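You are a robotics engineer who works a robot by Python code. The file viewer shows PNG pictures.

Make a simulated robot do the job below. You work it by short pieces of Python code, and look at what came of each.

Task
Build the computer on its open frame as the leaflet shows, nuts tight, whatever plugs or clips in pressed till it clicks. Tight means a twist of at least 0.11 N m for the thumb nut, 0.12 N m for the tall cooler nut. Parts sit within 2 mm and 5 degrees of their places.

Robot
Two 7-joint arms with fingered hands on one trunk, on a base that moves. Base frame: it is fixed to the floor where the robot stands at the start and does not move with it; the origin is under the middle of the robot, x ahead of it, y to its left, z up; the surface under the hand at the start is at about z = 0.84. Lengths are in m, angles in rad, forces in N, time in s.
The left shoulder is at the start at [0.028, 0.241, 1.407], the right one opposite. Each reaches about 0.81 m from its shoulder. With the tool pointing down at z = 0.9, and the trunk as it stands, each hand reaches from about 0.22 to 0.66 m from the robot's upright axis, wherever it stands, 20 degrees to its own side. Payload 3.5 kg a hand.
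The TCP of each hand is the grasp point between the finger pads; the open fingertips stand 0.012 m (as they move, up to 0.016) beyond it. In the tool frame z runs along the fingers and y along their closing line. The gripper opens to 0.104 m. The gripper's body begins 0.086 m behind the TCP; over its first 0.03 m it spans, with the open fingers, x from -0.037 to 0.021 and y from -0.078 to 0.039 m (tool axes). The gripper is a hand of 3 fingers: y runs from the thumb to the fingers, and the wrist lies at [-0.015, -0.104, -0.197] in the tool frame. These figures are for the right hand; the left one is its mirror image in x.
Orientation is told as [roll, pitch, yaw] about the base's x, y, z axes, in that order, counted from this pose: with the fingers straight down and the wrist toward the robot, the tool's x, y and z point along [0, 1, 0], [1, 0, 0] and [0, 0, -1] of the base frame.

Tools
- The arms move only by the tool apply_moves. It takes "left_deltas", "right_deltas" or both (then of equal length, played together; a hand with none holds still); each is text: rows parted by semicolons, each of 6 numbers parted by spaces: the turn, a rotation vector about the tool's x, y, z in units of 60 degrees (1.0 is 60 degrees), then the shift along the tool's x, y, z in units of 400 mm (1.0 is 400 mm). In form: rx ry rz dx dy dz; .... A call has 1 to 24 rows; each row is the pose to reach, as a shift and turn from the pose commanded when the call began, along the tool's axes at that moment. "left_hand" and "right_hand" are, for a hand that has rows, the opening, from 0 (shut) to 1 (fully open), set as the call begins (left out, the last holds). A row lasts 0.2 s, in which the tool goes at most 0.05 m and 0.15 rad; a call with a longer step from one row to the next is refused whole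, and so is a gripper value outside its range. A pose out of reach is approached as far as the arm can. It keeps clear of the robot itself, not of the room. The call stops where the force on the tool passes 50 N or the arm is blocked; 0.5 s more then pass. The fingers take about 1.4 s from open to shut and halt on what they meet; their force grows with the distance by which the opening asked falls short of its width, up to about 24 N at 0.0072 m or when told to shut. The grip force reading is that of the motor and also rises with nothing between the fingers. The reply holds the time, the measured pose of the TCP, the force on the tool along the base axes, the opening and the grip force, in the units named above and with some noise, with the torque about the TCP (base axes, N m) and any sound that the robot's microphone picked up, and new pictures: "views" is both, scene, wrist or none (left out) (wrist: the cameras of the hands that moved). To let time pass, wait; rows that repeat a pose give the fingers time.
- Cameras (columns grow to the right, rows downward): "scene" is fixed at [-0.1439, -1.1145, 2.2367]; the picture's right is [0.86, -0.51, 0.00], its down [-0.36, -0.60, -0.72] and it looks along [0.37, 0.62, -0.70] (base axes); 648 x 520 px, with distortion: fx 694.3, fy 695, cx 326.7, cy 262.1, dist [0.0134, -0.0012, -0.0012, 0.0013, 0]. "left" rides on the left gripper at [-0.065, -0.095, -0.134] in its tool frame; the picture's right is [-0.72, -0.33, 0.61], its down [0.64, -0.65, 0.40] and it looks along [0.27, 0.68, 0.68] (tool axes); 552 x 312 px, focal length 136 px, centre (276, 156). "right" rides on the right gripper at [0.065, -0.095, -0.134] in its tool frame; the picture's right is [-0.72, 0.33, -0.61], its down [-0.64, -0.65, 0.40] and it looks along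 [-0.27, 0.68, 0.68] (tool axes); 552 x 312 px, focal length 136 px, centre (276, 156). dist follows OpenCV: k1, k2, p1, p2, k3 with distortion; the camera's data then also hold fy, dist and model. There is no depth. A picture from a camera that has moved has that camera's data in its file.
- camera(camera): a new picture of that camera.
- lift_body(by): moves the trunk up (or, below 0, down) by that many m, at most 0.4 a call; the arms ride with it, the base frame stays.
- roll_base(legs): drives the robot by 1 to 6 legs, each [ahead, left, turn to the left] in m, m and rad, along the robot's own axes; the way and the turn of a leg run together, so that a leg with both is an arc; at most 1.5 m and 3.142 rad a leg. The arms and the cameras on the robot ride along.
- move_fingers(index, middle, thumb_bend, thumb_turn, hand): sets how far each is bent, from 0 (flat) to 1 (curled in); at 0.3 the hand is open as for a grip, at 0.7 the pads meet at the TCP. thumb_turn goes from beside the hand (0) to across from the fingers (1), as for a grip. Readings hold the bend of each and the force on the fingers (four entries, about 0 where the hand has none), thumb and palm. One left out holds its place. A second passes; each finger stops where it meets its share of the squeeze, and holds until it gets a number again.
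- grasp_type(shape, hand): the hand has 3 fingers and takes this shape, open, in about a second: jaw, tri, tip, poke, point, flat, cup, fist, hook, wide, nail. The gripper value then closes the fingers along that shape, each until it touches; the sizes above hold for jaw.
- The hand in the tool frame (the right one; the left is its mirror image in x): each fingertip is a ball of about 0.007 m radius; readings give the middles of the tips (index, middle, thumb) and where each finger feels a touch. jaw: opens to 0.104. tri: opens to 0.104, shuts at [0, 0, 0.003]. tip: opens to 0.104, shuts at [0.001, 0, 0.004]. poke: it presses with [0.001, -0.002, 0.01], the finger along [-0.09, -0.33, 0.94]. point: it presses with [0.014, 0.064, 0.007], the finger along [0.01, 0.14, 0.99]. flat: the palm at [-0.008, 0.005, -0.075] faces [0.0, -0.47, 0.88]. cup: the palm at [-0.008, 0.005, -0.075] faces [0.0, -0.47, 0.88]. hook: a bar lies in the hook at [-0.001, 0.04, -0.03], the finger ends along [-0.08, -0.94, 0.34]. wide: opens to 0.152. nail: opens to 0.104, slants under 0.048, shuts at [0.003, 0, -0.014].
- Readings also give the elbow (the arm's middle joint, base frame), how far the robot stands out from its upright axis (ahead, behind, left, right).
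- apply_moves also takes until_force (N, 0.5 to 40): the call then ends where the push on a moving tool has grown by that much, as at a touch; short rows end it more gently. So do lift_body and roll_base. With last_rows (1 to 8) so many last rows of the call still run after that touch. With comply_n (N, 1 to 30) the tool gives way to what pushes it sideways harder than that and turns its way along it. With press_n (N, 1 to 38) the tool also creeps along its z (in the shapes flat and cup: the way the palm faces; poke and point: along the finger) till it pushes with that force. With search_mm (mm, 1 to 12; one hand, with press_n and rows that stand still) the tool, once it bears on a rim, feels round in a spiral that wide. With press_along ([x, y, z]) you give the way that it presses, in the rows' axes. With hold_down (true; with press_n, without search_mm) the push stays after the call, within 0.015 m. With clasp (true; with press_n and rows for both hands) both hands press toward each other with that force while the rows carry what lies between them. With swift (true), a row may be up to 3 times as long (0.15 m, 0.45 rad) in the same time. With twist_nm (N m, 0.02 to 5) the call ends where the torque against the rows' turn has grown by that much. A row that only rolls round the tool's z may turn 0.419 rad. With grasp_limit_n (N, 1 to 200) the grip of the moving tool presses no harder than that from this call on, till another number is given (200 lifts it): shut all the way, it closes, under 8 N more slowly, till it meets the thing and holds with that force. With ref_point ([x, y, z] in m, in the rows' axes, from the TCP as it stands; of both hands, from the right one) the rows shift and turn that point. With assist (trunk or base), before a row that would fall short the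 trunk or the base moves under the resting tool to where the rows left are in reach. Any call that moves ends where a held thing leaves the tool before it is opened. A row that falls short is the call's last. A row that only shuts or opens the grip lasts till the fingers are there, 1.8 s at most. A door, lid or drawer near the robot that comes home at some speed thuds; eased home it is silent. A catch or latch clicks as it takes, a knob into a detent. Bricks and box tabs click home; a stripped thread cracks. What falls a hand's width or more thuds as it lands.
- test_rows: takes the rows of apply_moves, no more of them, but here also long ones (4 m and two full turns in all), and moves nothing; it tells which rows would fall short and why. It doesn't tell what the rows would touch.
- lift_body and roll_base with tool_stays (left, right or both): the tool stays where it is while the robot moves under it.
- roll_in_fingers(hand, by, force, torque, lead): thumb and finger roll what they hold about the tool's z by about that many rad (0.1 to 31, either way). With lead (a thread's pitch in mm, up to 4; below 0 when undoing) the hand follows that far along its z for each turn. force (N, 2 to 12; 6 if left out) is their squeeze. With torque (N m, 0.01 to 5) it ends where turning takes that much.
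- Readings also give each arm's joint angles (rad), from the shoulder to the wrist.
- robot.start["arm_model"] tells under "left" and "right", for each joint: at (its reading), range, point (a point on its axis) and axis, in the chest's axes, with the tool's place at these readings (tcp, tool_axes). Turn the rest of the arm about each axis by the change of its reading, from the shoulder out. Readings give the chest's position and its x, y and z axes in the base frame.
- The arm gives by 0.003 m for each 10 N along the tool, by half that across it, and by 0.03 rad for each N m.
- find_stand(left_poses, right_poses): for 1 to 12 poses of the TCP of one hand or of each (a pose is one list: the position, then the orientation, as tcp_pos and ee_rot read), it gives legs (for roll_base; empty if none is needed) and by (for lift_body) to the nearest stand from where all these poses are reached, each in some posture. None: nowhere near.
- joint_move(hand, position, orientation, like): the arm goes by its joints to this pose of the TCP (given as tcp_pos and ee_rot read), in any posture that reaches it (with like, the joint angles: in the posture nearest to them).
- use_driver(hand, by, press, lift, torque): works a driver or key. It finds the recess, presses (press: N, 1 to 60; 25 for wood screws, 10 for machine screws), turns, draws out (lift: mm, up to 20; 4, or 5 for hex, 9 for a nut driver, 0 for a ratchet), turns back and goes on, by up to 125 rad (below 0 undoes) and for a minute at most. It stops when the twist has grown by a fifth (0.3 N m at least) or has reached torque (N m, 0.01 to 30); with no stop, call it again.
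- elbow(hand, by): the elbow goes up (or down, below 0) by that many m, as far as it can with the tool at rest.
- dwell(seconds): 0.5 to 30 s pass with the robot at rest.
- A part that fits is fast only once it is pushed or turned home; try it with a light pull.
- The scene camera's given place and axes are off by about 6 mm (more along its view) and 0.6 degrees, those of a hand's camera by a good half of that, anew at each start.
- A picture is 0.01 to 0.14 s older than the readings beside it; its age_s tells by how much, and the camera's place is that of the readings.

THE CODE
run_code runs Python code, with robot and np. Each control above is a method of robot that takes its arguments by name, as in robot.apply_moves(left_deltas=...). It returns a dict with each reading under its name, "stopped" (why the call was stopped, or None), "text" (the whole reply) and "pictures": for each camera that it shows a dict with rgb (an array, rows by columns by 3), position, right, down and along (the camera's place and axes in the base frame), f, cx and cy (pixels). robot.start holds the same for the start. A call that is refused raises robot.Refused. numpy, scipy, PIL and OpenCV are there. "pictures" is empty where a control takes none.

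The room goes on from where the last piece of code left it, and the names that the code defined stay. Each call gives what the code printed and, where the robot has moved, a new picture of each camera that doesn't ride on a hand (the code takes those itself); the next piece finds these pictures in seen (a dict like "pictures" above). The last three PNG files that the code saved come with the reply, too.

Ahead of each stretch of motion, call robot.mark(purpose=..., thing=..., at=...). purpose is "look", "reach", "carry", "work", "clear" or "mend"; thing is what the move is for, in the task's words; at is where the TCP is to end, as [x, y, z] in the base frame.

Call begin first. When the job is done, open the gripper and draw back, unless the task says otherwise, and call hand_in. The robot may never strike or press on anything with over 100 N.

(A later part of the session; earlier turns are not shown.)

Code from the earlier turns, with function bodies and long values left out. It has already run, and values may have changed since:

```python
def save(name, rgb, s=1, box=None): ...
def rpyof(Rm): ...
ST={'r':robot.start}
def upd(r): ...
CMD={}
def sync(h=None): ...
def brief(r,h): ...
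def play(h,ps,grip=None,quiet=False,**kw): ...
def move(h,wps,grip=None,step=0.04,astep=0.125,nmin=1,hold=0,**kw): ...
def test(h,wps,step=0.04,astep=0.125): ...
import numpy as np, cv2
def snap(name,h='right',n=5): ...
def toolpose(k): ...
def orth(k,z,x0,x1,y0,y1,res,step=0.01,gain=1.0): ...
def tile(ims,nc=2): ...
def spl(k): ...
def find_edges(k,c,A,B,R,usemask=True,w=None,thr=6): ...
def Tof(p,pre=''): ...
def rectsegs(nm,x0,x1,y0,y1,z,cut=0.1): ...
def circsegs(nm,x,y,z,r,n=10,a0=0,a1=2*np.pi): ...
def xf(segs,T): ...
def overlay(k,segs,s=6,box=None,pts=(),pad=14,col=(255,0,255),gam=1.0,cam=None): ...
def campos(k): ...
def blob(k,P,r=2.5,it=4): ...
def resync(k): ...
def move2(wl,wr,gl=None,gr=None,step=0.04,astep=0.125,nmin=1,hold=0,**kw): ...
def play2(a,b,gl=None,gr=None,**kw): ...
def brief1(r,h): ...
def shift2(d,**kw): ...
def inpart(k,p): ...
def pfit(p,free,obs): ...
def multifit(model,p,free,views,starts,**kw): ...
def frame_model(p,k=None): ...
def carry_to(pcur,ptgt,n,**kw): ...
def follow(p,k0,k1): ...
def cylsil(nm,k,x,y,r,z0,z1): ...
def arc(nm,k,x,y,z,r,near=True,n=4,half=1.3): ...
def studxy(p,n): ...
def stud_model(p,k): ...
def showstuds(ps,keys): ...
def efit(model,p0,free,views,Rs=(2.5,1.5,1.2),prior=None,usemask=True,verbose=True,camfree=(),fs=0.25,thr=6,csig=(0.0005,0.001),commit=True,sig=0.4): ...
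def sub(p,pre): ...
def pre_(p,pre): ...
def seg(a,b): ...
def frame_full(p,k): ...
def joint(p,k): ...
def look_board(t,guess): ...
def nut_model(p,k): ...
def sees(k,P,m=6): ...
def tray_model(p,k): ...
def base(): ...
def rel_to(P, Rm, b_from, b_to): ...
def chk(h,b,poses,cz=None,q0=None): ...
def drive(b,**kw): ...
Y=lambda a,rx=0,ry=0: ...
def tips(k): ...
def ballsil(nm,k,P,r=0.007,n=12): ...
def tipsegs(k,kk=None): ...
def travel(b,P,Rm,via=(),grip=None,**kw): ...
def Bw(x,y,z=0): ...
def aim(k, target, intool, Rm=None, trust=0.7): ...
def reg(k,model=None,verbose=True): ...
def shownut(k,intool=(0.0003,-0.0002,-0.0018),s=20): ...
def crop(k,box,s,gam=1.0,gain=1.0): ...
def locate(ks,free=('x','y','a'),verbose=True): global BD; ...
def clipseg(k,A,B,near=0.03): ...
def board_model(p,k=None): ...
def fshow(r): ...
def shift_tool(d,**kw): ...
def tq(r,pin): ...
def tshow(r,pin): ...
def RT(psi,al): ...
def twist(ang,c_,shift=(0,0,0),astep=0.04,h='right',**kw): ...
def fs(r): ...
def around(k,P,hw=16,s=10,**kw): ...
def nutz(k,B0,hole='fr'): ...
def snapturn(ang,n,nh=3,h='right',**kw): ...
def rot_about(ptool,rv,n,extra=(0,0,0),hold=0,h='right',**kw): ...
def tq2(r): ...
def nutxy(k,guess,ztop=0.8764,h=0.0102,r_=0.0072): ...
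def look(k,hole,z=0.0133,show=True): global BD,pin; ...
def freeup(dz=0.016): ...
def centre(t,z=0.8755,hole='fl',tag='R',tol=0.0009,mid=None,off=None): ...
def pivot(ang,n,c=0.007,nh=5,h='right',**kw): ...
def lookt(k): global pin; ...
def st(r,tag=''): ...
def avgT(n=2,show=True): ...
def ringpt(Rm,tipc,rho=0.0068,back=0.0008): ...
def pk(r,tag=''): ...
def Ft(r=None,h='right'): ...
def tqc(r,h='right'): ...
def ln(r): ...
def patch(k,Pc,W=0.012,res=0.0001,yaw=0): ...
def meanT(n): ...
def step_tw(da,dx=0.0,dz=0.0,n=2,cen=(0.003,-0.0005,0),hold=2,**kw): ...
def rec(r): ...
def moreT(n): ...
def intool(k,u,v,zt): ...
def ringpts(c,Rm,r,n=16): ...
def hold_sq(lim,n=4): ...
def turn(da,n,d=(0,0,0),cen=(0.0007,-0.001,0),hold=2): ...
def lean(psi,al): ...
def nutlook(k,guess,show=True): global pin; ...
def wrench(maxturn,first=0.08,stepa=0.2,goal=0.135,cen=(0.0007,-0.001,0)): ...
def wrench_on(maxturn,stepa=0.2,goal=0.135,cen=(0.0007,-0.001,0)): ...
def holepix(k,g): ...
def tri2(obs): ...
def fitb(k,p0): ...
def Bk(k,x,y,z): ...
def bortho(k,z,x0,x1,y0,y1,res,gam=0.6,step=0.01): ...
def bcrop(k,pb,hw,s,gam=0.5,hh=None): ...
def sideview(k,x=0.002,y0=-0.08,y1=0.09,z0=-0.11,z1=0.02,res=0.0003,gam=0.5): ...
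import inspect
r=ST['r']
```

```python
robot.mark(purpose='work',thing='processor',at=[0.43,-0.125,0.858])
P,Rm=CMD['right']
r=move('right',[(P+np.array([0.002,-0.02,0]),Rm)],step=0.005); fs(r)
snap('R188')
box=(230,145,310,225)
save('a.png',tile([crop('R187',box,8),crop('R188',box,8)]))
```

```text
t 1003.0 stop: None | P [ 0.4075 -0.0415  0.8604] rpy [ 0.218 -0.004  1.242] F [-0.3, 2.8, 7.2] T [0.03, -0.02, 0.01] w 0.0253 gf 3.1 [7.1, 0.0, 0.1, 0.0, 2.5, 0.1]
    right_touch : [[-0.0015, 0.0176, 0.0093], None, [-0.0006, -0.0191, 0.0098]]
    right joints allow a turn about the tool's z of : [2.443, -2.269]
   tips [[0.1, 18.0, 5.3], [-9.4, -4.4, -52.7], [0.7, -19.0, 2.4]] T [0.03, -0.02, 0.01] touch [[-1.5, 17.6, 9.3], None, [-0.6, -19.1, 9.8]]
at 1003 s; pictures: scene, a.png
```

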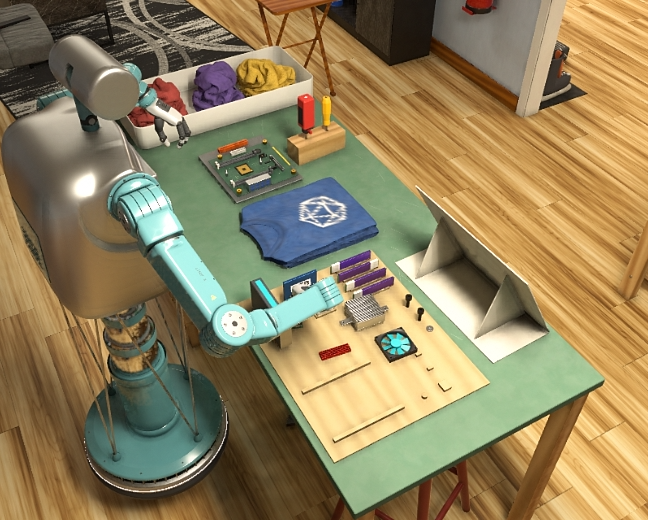

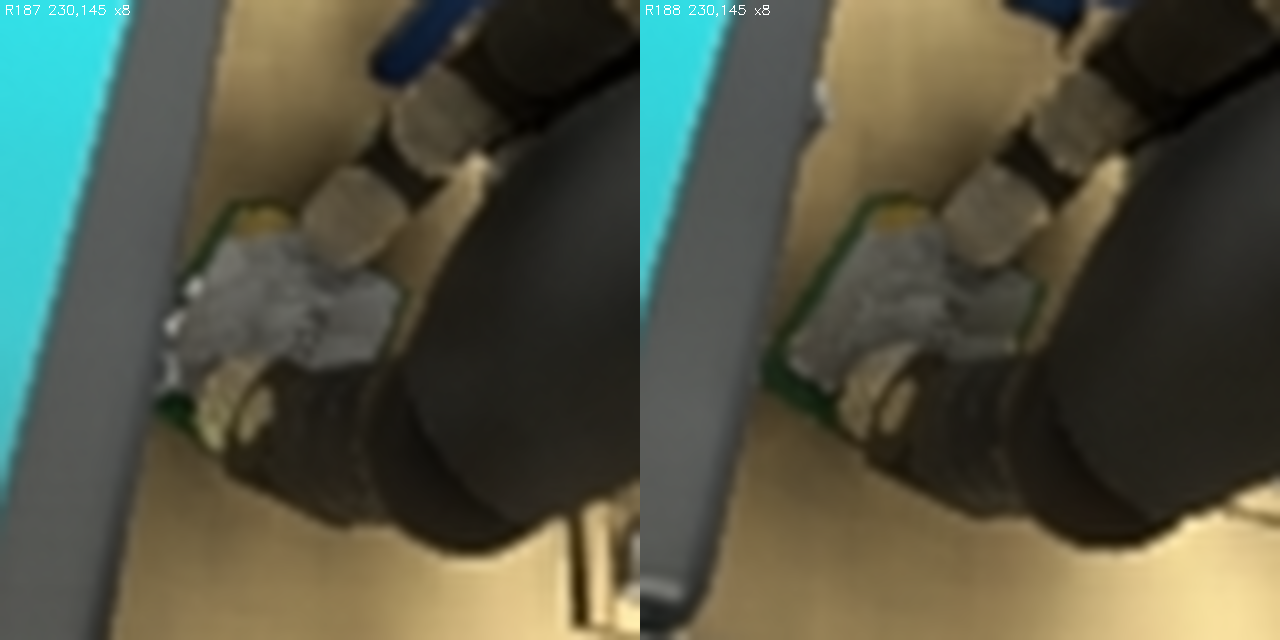

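```python
P,Rm=CMD['right']
r=move('right',[(np.array([0.415,-0.095,P[2]]),lean(1.18,-0.22)),(np.array([0.424,-0.117,P[2]]),lean(0.8,-0.22)),(np.array([0.43,-0.122,P[2]]),lean(0.22,-0.22))],step=0.007,astep=0.07,until_force=12); fs(r)
snap('R189'); snap('S189','scene')
box=(230,145,310,225)
save('a.png',tile([crop('R188',box,8),crop('R189',box,8)]))
save('b.png',crop('R189',(0,0,552,312),3))
```

```text
t 1008.4 stop: None | P [ 0.432  -0.123   0.8607] rpy [ 0.218 -0.001  0.226] F [1.6, -0.2, 6.6] T [0.0, 0.06, 0.06] w 0.0236 gf 3.3 [4.1, 0.1, 0.1, 0.1, 8.0, 0.0]
    right_touch : [[-0.0034, 0.0169, 0.0106], None, [-0.0006, -0.0216, 0.0107]]
    right joints allow a turn about the tool's z of : [0.0, 0.0]
   tips [[0.8, 16.5, 3.7], [-9.4, -4.4, -52.7], [-0.9, -19.8, 3.3]] T [0.0, 0.06, 0.06] touch [[-3.4, 16.9, 10.6], None, [-0.6, -21.6, 10.7]]
at 1008 s; pictures: scene, a.png, b.png
```

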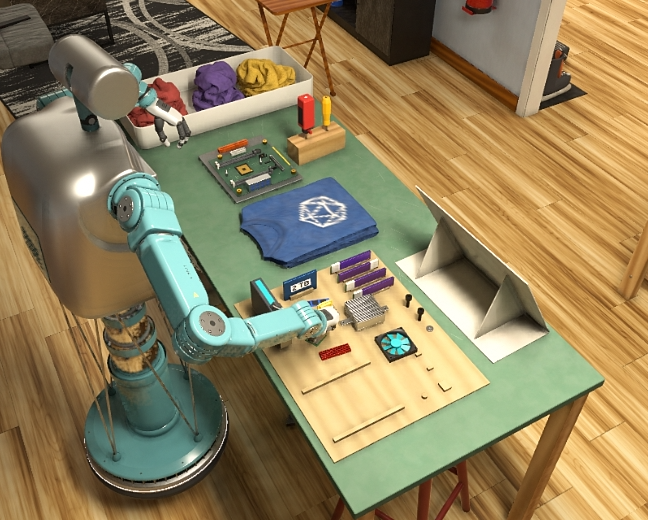

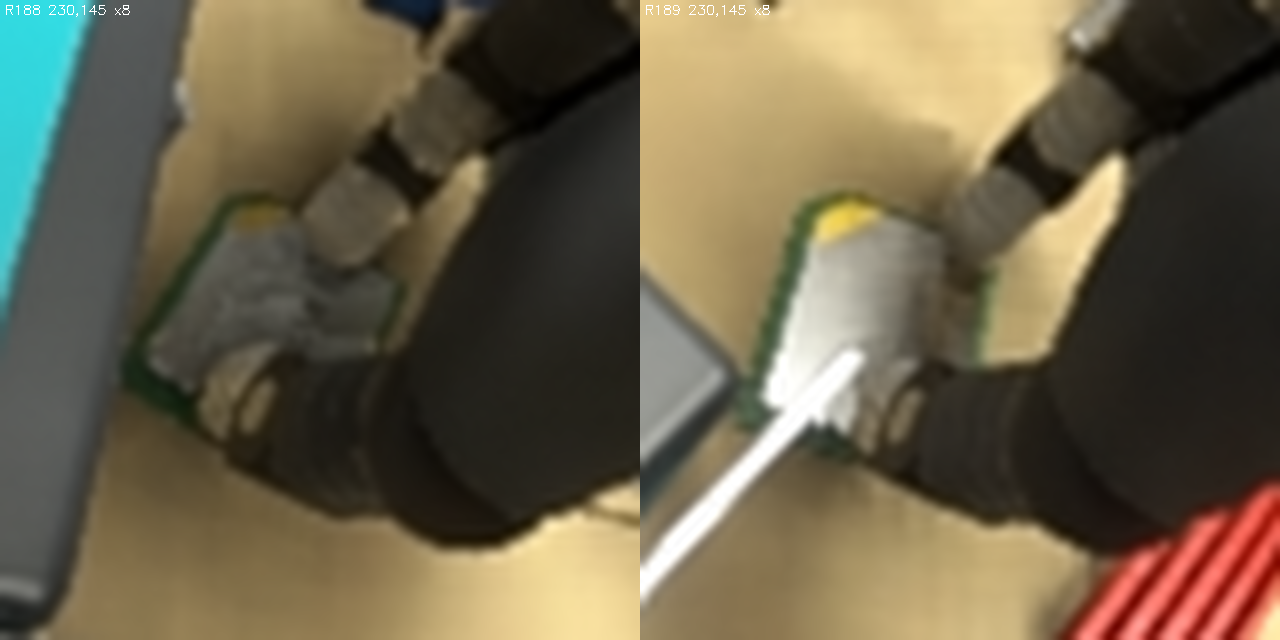

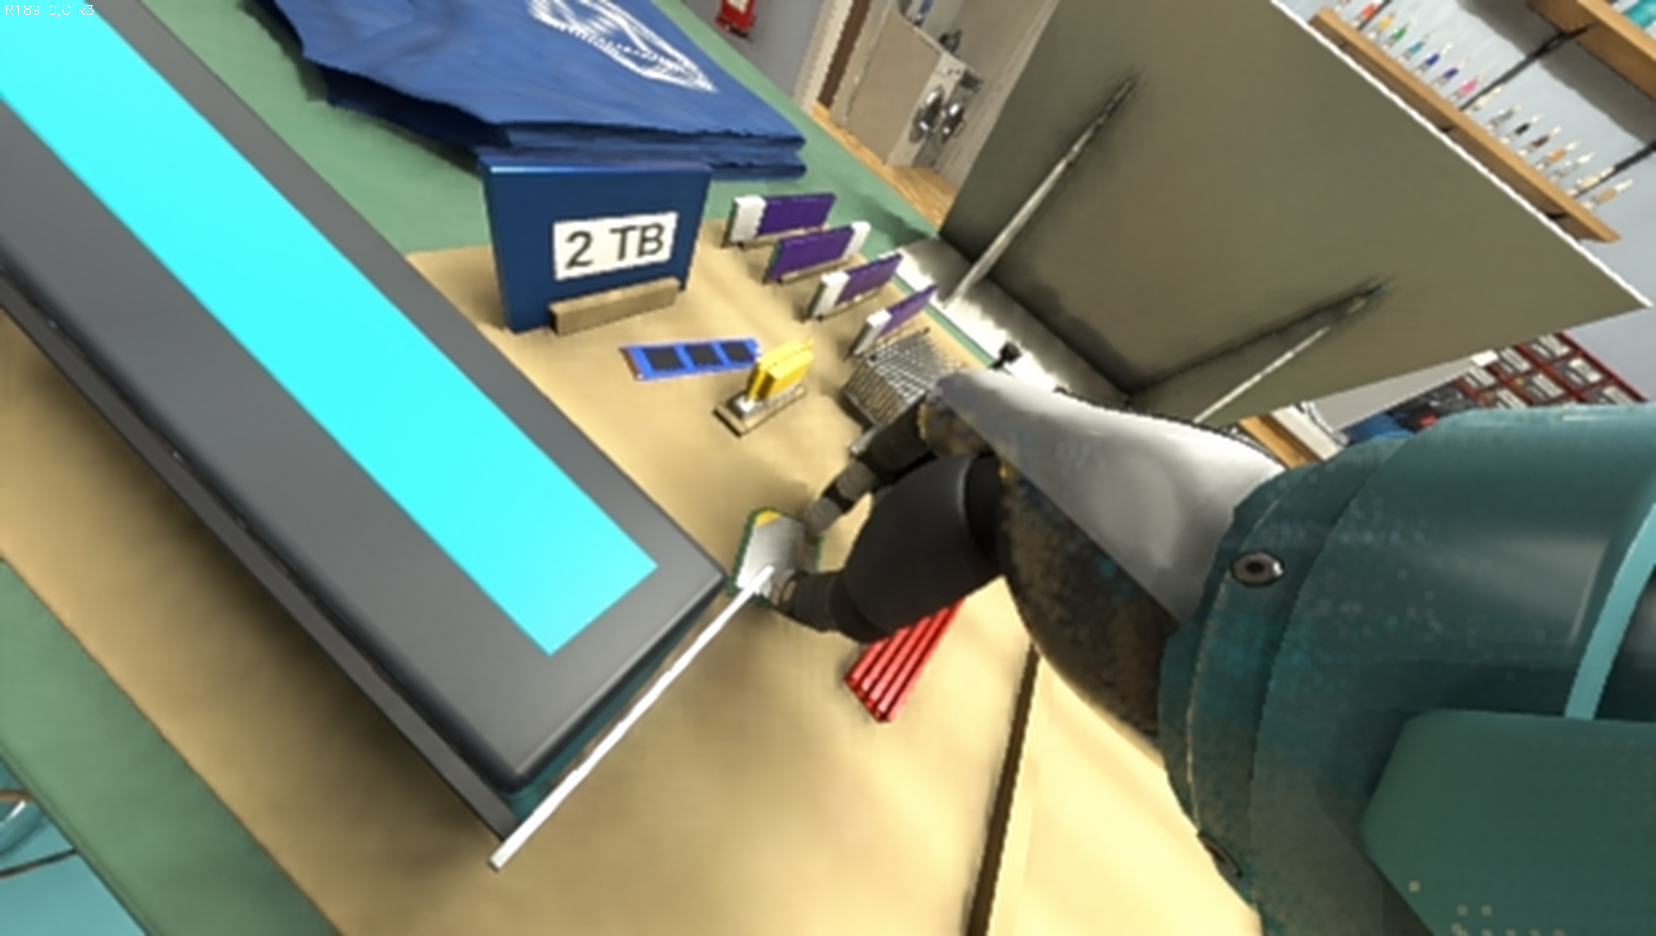

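```python
r=ST['r']; print(r['right_joint angles'] if 'right_joint angles' in r else [k for k in r])
save('a.png',orth('R189',0.8485,0.39,0.47,-0.16,-0.08,0.0001,0.01))
print([ (j['range']) for j in robot.start['arm_model']['right']['joints']] if 'joints' in robot.start['arm_model']['right'] else robot.start['arm_model']['right'].keys())
```

```text
[-0.543, 1.21, 0.101, 1.761, 1.48, -0.482, -0.147]
dict_keys(['at', 'range', 'point', 'axis', 'slides', 'tcp', 'tool_axes'])
at 1008 s; pictures: a.png
```

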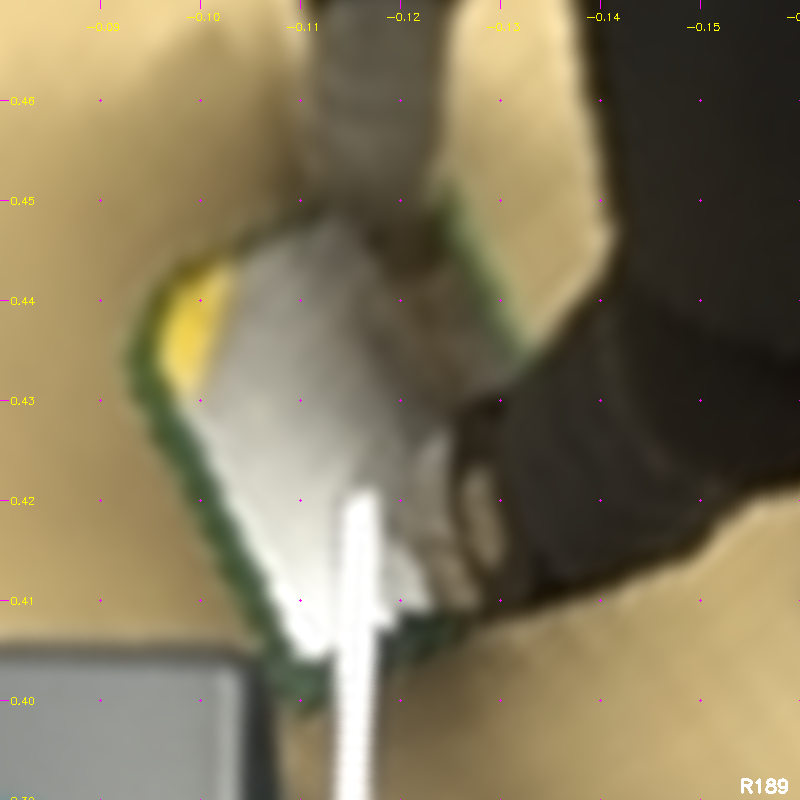

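```python
print(np.round(robot.start['arm_model']['right']['range'],2).tolist())
b=base(); print(b, ST['r']['chest position'])
q=chk('right',b,[((0.43,-0.12,0.90),Y(0.7)),((0.43,-0.12,0.91),Y(1.4)),((0.42,-0.12,0.91),Y(2.02)),((0.417,-0.122,0.84),Y(2.02)),((0.417,-0.122,0.99),Y(2.02))])
print(test('right',[(np.array([0.432,-0.123,0.885]),lean(0.25,-0.22)),(np.array([0.425,-0.122,0.915]),Y(1.4)),(np.array([0.417,-0.122,0.915]),Y(2.02)),(np.array([0.417,-0.122,0.84]),Y(2.02))]))
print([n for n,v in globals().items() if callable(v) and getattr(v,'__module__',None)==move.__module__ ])
```

```text
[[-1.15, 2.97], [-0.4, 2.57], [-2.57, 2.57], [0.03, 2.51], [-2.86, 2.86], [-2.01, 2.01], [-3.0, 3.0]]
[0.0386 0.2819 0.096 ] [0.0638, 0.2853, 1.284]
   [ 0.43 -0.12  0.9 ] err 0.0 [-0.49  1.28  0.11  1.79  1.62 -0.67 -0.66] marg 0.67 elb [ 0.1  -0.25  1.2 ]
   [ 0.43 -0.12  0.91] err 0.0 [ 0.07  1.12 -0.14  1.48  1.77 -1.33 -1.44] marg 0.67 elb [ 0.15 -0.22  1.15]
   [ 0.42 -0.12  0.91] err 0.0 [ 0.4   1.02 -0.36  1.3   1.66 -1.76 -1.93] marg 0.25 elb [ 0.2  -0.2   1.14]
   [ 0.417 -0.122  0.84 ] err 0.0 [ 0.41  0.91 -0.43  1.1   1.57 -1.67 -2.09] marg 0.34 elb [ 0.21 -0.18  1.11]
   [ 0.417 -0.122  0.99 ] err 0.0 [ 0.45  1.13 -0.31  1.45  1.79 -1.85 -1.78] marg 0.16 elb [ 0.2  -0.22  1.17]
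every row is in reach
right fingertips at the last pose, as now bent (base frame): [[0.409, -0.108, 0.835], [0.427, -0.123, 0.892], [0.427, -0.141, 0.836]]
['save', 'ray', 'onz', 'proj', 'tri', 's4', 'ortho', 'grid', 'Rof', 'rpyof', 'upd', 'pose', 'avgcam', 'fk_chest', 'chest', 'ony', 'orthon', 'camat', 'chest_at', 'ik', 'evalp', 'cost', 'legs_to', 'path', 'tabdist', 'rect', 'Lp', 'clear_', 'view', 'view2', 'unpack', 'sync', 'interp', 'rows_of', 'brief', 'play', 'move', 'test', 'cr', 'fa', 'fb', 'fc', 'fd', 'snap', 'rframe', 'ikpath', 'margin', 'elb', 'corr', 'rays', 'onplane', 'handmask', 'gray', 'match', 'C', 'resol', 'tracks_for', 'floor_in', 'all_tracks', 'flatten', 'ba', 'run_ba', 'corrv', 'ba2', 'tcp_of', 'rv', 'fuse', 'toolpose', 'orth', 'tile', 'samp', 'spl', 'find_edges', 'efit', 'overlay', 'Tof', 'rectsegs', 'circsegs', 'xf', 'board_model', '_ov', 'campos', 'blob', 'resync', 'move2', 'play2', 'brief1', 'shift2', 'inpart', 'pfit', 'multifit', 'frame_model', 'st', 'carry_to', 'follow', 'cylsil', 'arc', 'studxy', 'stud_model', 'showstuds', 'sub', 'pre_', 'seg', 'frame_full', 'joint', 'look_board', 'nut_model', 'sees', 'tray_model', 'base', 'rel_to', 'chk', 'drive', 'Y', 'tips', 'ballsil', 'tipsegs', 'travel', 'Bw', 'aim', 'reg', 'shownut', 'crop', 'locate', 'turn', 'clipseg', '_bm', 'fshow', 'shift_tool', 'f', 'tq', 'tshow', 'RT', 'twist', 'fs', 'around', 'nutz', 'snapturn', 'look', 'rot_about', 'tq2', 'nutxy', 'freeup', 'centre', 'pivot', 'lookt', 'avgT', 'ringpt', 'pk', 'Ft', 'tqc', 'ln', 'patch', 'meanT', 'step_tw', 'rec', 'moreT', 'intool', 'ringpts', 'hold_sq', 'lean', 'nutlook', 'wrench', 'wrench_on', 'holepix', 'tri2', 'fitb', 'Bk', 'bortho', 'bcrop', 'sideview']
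at 1008 s; pictures: scene
```

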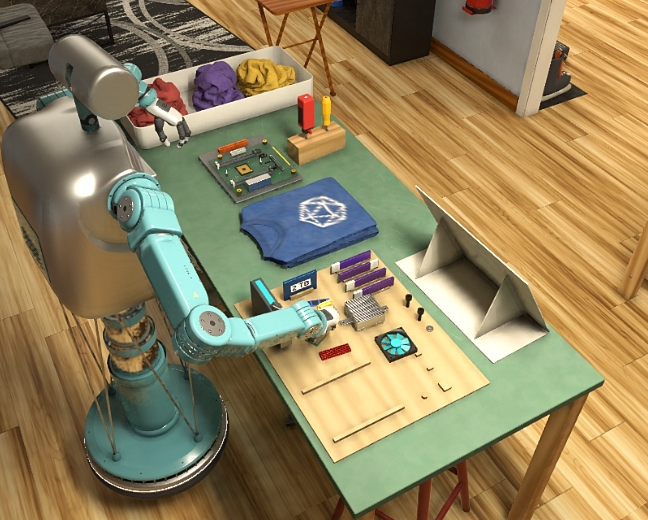

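```python
robot.mark(purpose='reach',thing='processor',at=[0.416,-0.122,0.84])
P,Rm=CMD['right']
r=move('right',[(P+np.array([0,0,0.012]),Rm)],grip=0.25,step=0.012,quiet=True)
r=move('right',[(np.array([0.432,-0.123,0.895]),lean(0.4,-0.2)),(np.array([0.428,-0.123,0.91]),lean(1.3,-0.08)),(np.array([0.419,-0.121,0.895]),Y(2.02))],step=0.03,astep=0.14,grasp_limit_n=5)
r=upd(robot.grasp_type(shape='nail',hand='right')); fs(r)
snap('R190')
save('a.png',orth('R190',0.8485,0.385,0.465,-0.16,-0.08,0.0001,0.01))
save('b.png',crop('R190',(0,0,552,312),3))
```

```text
t 1012.7 stop: None | P [ 0.4191 -0.1214  0.8942] rpy [0.003 0.001 2.024] F [-0.6, 0.9, 0.8] T [-0.01, -0.01, -0.02] w 0.0274 gf 0.1 [0.0, 0.0, 0.1, 0.0, 0.1, 0.1]
    right joints allow a turn about the tool's z of : [1.396, -1.571]
   tips [[0.0, 52.0, 4.1], [-9.2, -3.8, -47.6], [1.3, -57.9, 2.0]] T [0.01, -0.02, -0.01] touch []
at 1014 s; pictures: scene, a.png, b.png
```

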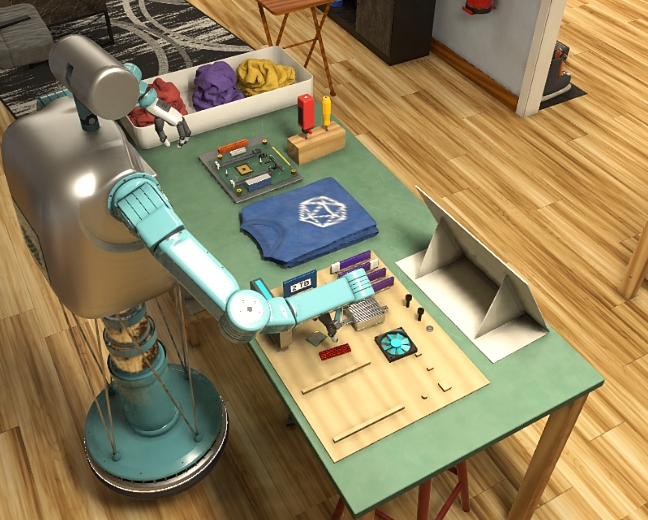

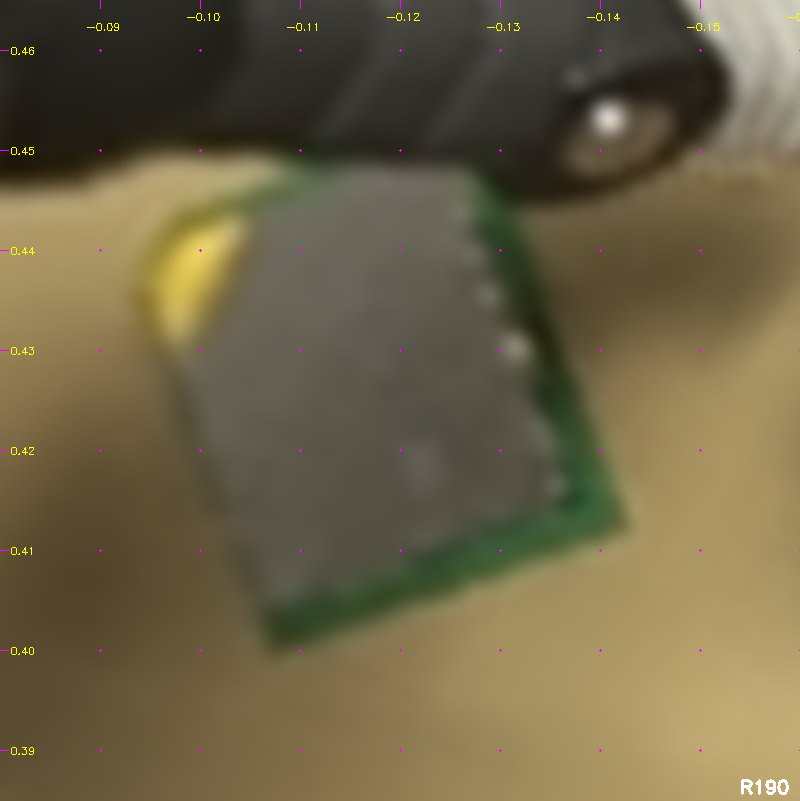

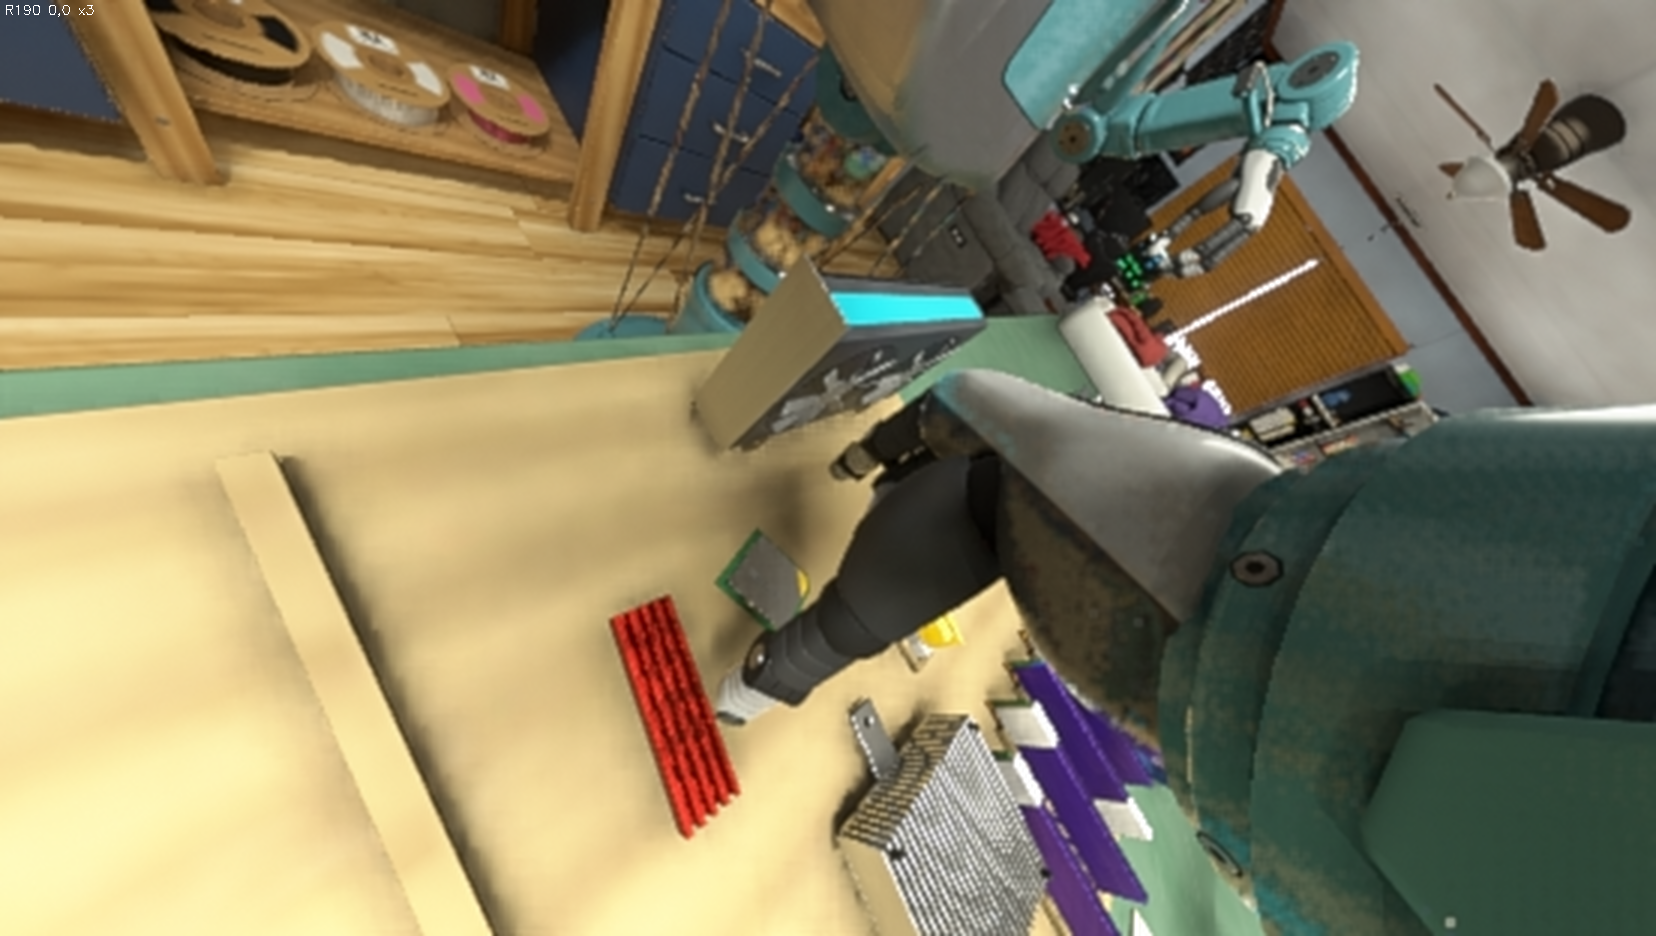

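```python
cpu=np.array([0.4265,-0.1175]); ang=0.35; u=np.array([np.cos(ang),np.sin(ang)])
psi=ang+np.pi/2; Rm=Y(psi); pp=cpu-0.011*u
P=np.array([*pp,0.862])-Rm[:,0]*0.002
r=move('right',[(P,Rm)],grip=0.45,step=0.006,hold=2); fs(r)
snap('R191')
save('a.png',crop('R191',(215,130,335,240),8))
```

```text
t 1015.6 stop: None | P [ 0.4192 -0.1215  0.8616] rpy [-0.002  0.004  1.925] F [-0.1, -0.9, 0.0] T [0.02, 0.01, 0.03] w 0.0472 gf 0.0 [0.0, 0.1, 0.1, 0.0, 0.1, 0.1]
    left_mean force : [-0.06, -0.39, -0.1]
    right_mean force : [0.2, 0.13, -0.28]
    right joints allow a turn about the tool's z of : [1.222, -1.571]
   tips [[1.0, 30.6, -13.6], [-9.2, -3.8, -47.6], [-0.1, -30.6, -15.1]] T [0.02, 0.01, 0.03] touch []
at 1016 s; pictures: scene, a.png
```

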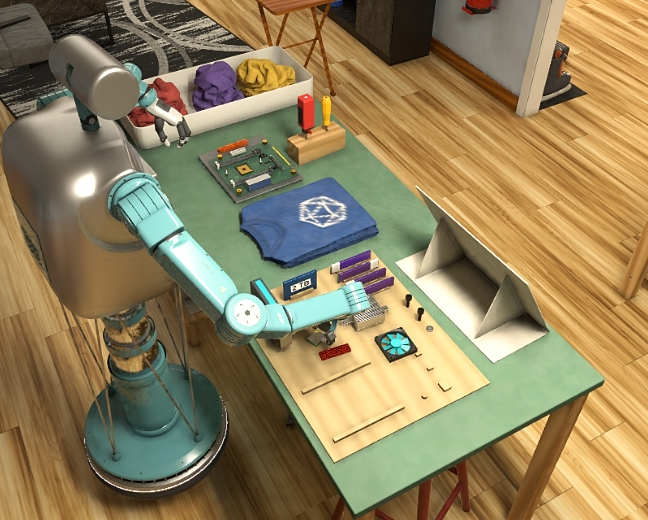

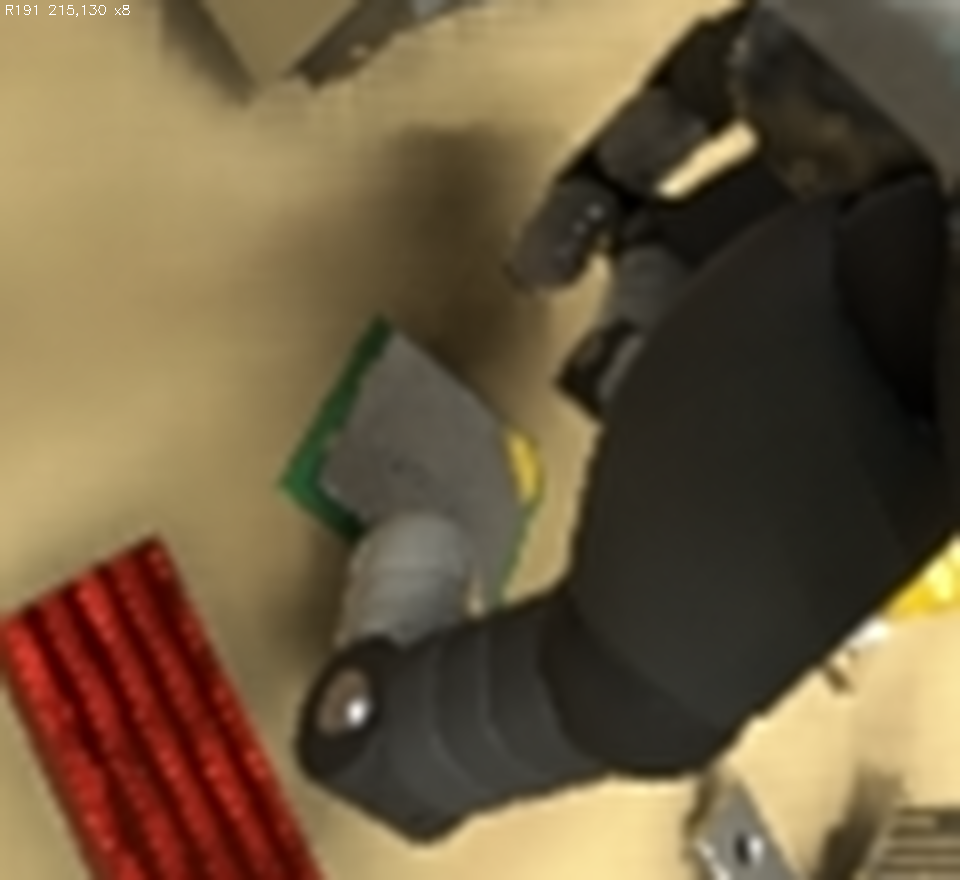

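```python
def cpu_model(p,k=None,far=False):
    c_,s_=np.cos(p['a']),np.sin(p['a']); W=lambda x,y,z:np.array([p['x']+c_*x-s_*y,p['y']+s_*x+c_*y,p['z']+z])
    a,b=0.02205,0.0187; ch=0.006
    return {'e0':(W(-a,-b,0.0006),W(-a,b,0.0006)),'e1':(W(-a,-b,0.0006),W(a,-b,0.0006)),'e2':(W(a,-b,0.0006),W(a,b-ch,0.0006)),'e3':(W(-a,b,0.0006),W(a-ch,b,0.0006)),
            'l0':(W(-0.01925,-0.01625,0.0044),W(-0.01925,0.01625,0.0044)),'l1':(W(-0.01925,-0.01625,0.0044),W(0.01925,-0.01625,0.0044)),'l3':(W(-0.01925,0.01625,0.0044),W(0.01,0.01625,0.0044))}
pc=dict(x=0.4265,y=-0.1175,z=0.8465,a=0.35)
save('a.png',tile([overlay(k,cpu_model(pc),s=16,pad=5) for k in ['R190','R191']]))
P,Rm=toolpose('R191'); print(P, Rm.T@(np.array([pc['x'],pc['y'],0.847])-P))
```

```text
[ 0.4189 -0.1214  0.8619] [-0.0084  0.0011  0.0149]
at 1016 s; pictures: a.png
```

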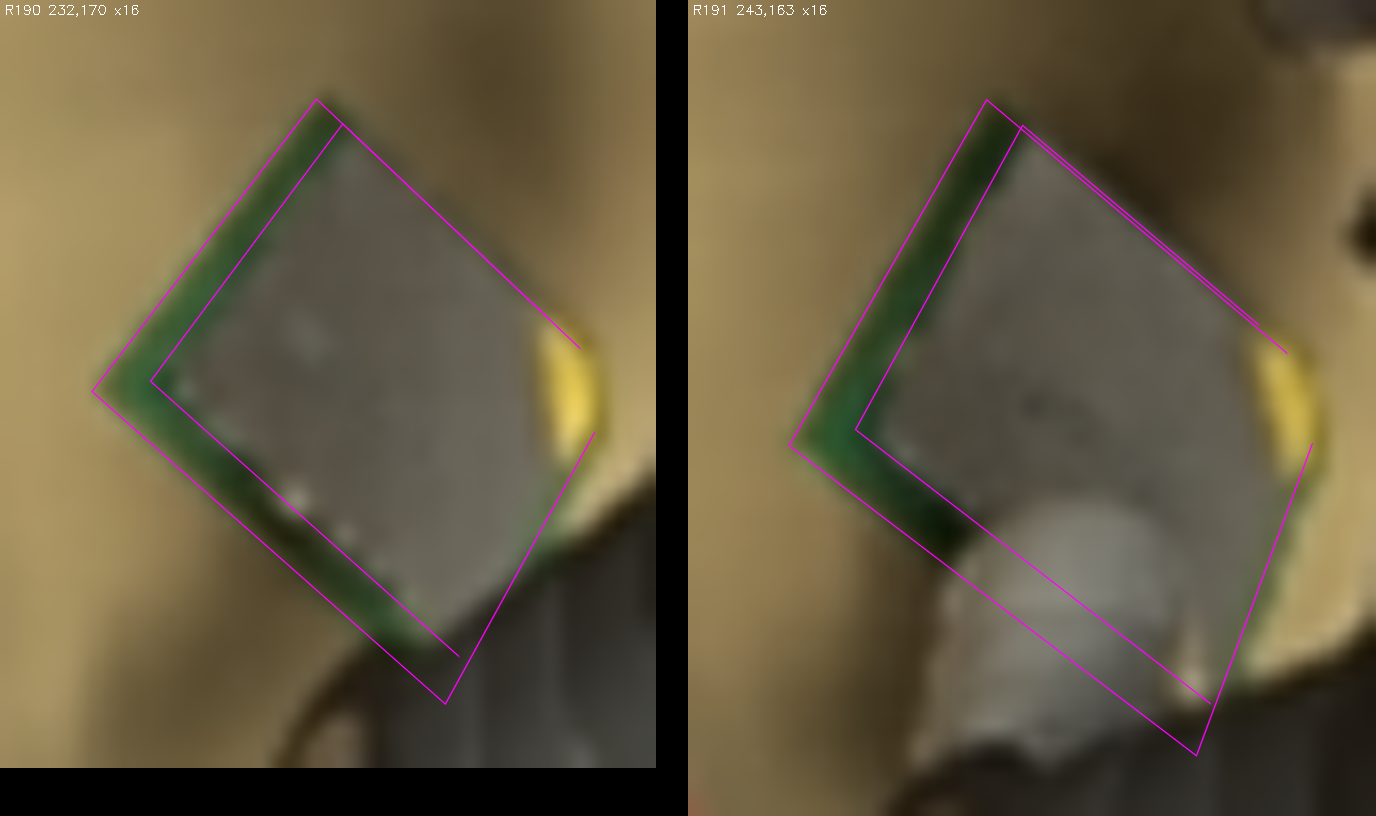

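```python
P,Rm=CMD['right']
P1=P+Rm@np.array([0.002,0.0012,0]); P1[2]=0.848
r=move('right',[(P1,Rm)],step=0.007,quiet=True)
P2=P1.copy(); P2[2]=0.832
r=move('right',[(P2,Rm)],step=0.002,until_force=3); fs(r)
snap('R192')
save('a.png',overlay('R192',cpu_model(pc),s=10,pad=20))
```

```text
t 1018.0 stop: stopped in row 5 (right hand): the force on the tool changed by as much as was asked; the commanded pose now lies on the row's line, as far along as the tool got | P [ 0.4151 -0.1214  0.843 ] rpy [0.    0.008 1.926] F [1.1, -0.4, -0.3] T [-0.05, -0.02, 0.04] w 0.0466 gf 0.0 [0.0, 0.0, 0.0, 0.1, 0.7, 0.0]
    right_touch : [None, None, [0.0006, -0.0535, -0.0127]]
    right joints allow a turn about the tool's z of : [1.396, -1.571]
    stopped in row 5 (right hand) : the force on the tool changed by as much as was asked; the commanded pose now lies on the row's line, as far along as the tool got
   tips [[1.0, 30.6, -13.6], [-9.2, -3.8, -47.6], [1.6, -30.5, -14.6]] T [-0.05, -0.02, 0.04] touch [None, None, [0.6, -53.5, -12.7]]
at 1018 s; pictures: scene, a.png
```

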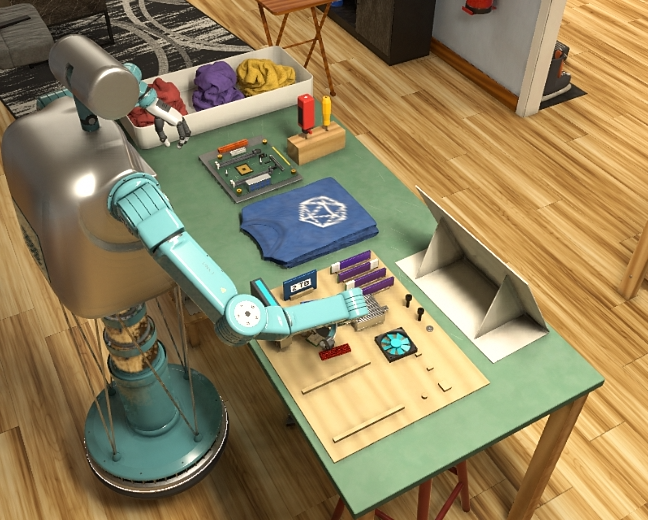

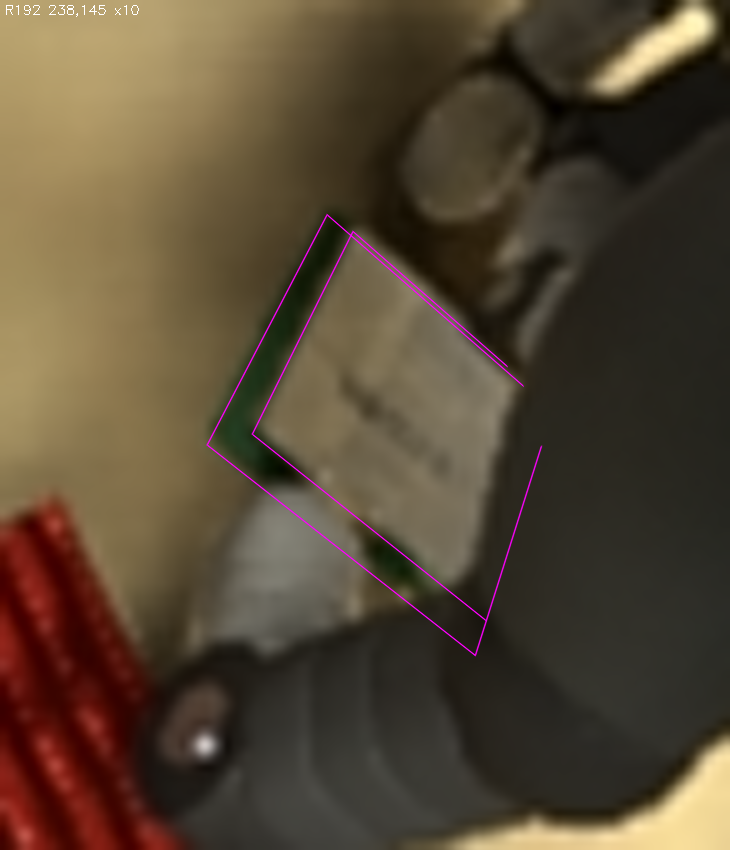

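```python
robot.mark(purpose='mend',thing='processor',at=[0.41,-0.107,0.84])
P,Rm=CMD['right']; print(P)
P1=P.copy(); P1[2]=0.8475; P1=P1-Rm[:,0]*0.002
r=move('right',[(P1,Rm)],step=0.006,quiet=True)
r=move('right',[(P1,Rm)],grip=0.12,nmin=3); fs(r)
P2=P1.copy(); P2[2]=0.838
r=move('right',[(P2,Rm)],step=0.002,until_force=3.5); fs(r)
snap('R193')
save('a.png',overlay('R193',cpu_model(pc),s=10,pad=20))
```

```text
[ 0.4151 -0.1214  0.843 ]
t 1020.5 stop: None | P [ 0.4174 -0.1198  0.8454] rpy [-0.002  0.003  1.925] F [-0.1, 0.1, -1.3] T [-0.03, -0.01, 0.0] w 0.0123 gf 0.1 [0.0, 0.1, 0.1, 0.0, 0.1, 0.0]
    left_mean force : [-0.09, -0.13, -0.09]
    right_mean force : [-0.07, 0.01, 0.17]
    right joints allow a turn about the tool's z of : [1.396, -1.571]
   tips [[3.1, 12.8, -12.9], [-9.2, -3.8, -47.6], [3.0, -14.9, -15.1]] T [-0.03, -0.01, 0.0] touch []
t 1021.7 stop: stopped in row 3 (right hand): the force on the tool changed by as much as was asked; the commanded pose now lies on the row's line, as far along as the tool got | P [ 0.4174 -0.1199  0.8443] rpy [-0.002  0.003  1.925] F [-0.2, -0.1, 0.4] T [0.01, 0.01, 0.01] w 0.0125 gf 0.1 [0.4, 0.0, 0.0, 0.0, 0.1, 0.1]
    right_touch : [[0.0055, 0.0144, -0.0076], None, None]
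    right joints allow a turn about the tool's z of : [1.396, -1.571]
    stopped in row 3 (right hand) : the force on the tool changed by as much as was asked; the commanded pose now lies on the row's line, as far along as the tool got
   tips [[3.8, 13.2, -14.2], [-9.2, -3.8, -47.6], [2.4, -13.9, -15.5]] T [0.01, 0.01, 0.01] touch [[5.5, 14.4, -7.6], None, None]
at 1022 s; pictures: scene, a.png
```

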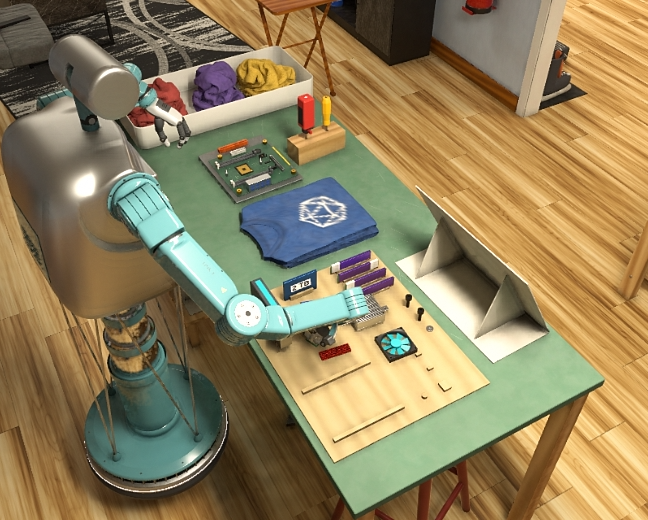

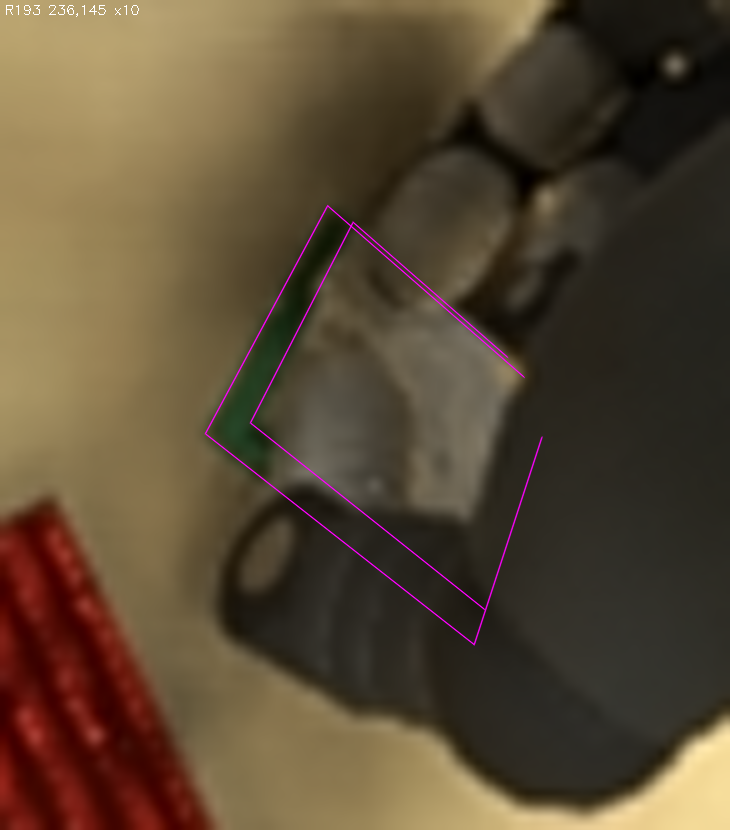

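```python
P,Rm=CMD['right']
P1=P.copy(); P1[2]-=0.004
r=move('right',[(P1,Rm)],step=0.004,hold=1); fs(r)
r=move('right',[(P1+np.array([0,0.014,0]),Rm)],step=0.004); fs(r)
snap('R194')
pc2=dict(pc); pc2['y']+=0.014
save('a.png',overlay('R194',cpu_model(pc2),s=10,pad=20))
```

```text
t 1022.2 stop: None | P [ 0.4177 -0.1199  0.8434] rpy [-0.004  0.004  1.923] F [0.5, 0.5, 8.5] T [0.01, 0.06, 0.01] w 0.0136 gf 0.1 [4.2, 0.0, 0.1, 0.0, 3.6, 0.0]
    right_touch : [[0.0057, 0.0154, -0.008], None, [0.0016, -0.01, -0.0072]]
    right joints allow a turn about the tool's z of : [1.396, -1.571]
   tips [[3.8, 13.2, -14.2], [-9.2, -3.8, -47.6], [2.4, -13.9, -15.5]] T [0.01, 0.06, 0.01] touch [[5.7, 15.4, -8.0], None, [1.6, -10.0, -7.2]]
t 1023.7 stop: None | P [ 0.4191 -0.1078  0.8422] rpy [-0.001  0.004  1.923] F [0.2, -2.2, 4.9] T [-0.04, -0.01, -0.01] w 0.0135 gf 0.1 [0.0, 0.1, 0.0, 0.0, 4.5, 0.0]
    right_touch : [None, None, [0.0018, -0.0116, -0.0078]]
    right joints allow a turn about the tool's z of : [6.109, -1.571]
   tips [[3.0, 13.2, -13.0], [-9.4, -3.4, -48.1], [2.9, -14.6, -16.6]] T [-0.04, -0.01, -0.01] touch [None, None, [1.8, -11.6, -7.8]]
at 1024 s; pictures: scene, a.png
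```

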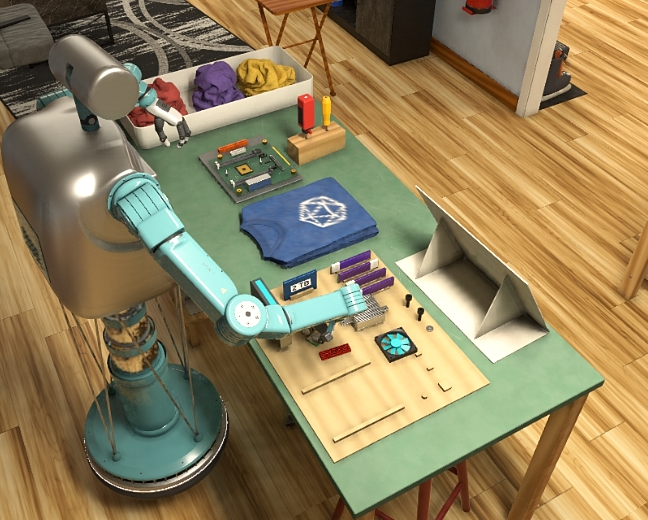

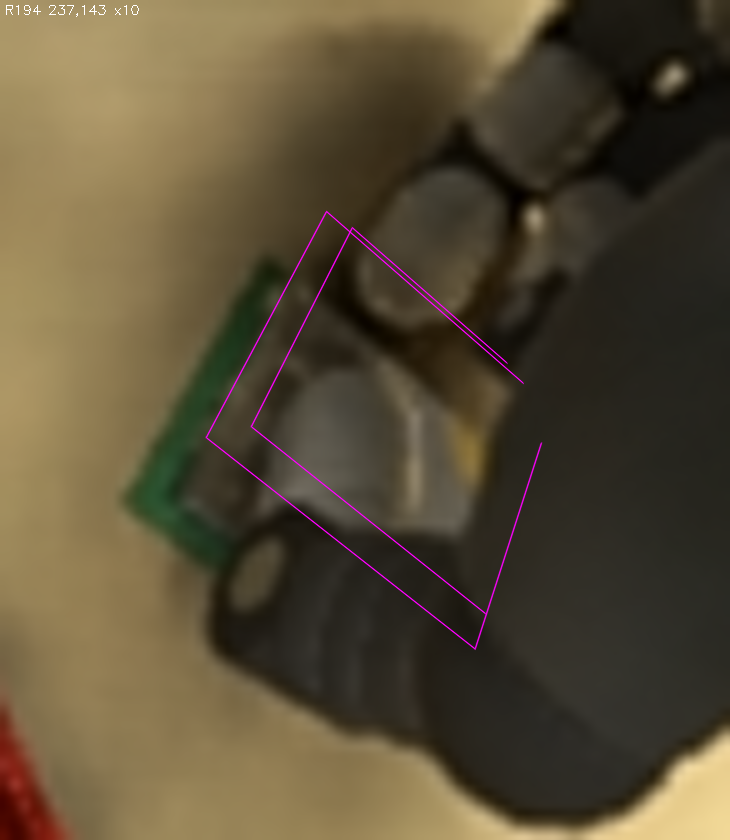

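```python
P,Rm=CMD['right']
P1=P.copy(); P1[2]=0.852
r=move('right',[(P1,Rm)],step=0.012,quiet=True)
P2=np.array([0.4265,-0.1165,0.868])+Rm[:,1]*0.012-Rm[:,0]*0.001
r=move('right',[(P2,Rm)],grip=0.68,step=0.008,hold=2); fs(r)
snap('R195')
save('a.png',overlay('R195',cpu_model(pc),s=10,pad=26))
```

```text
t 1025.5 stop: None | P [ 0.424  -0.1051  0.8662] rpy [ 0.003 -0.001  1.925] F [0.0, -0.5, 0.1] T [0.02, -0.03, -0.01] w 0.0705 gf 0.2 [0.0, 0.0, 0.0, 0.1, 0.0, 0.0]
    left_mean force : [-0.02, -0.33, 0.09]
    right_mean force : [0.12, 0.14, 0.14]
    right joints allow a turn about the tool's z of : [6.283, -1.571]
   tips [[0.3, 43.0, 3.0], [-9.4, -3.4, -48.1], [0.3, -43.1, 2.5]] T [0.02, -0.03, -0.01] touch []
at 1026 s; pictures: scene, a.png
```

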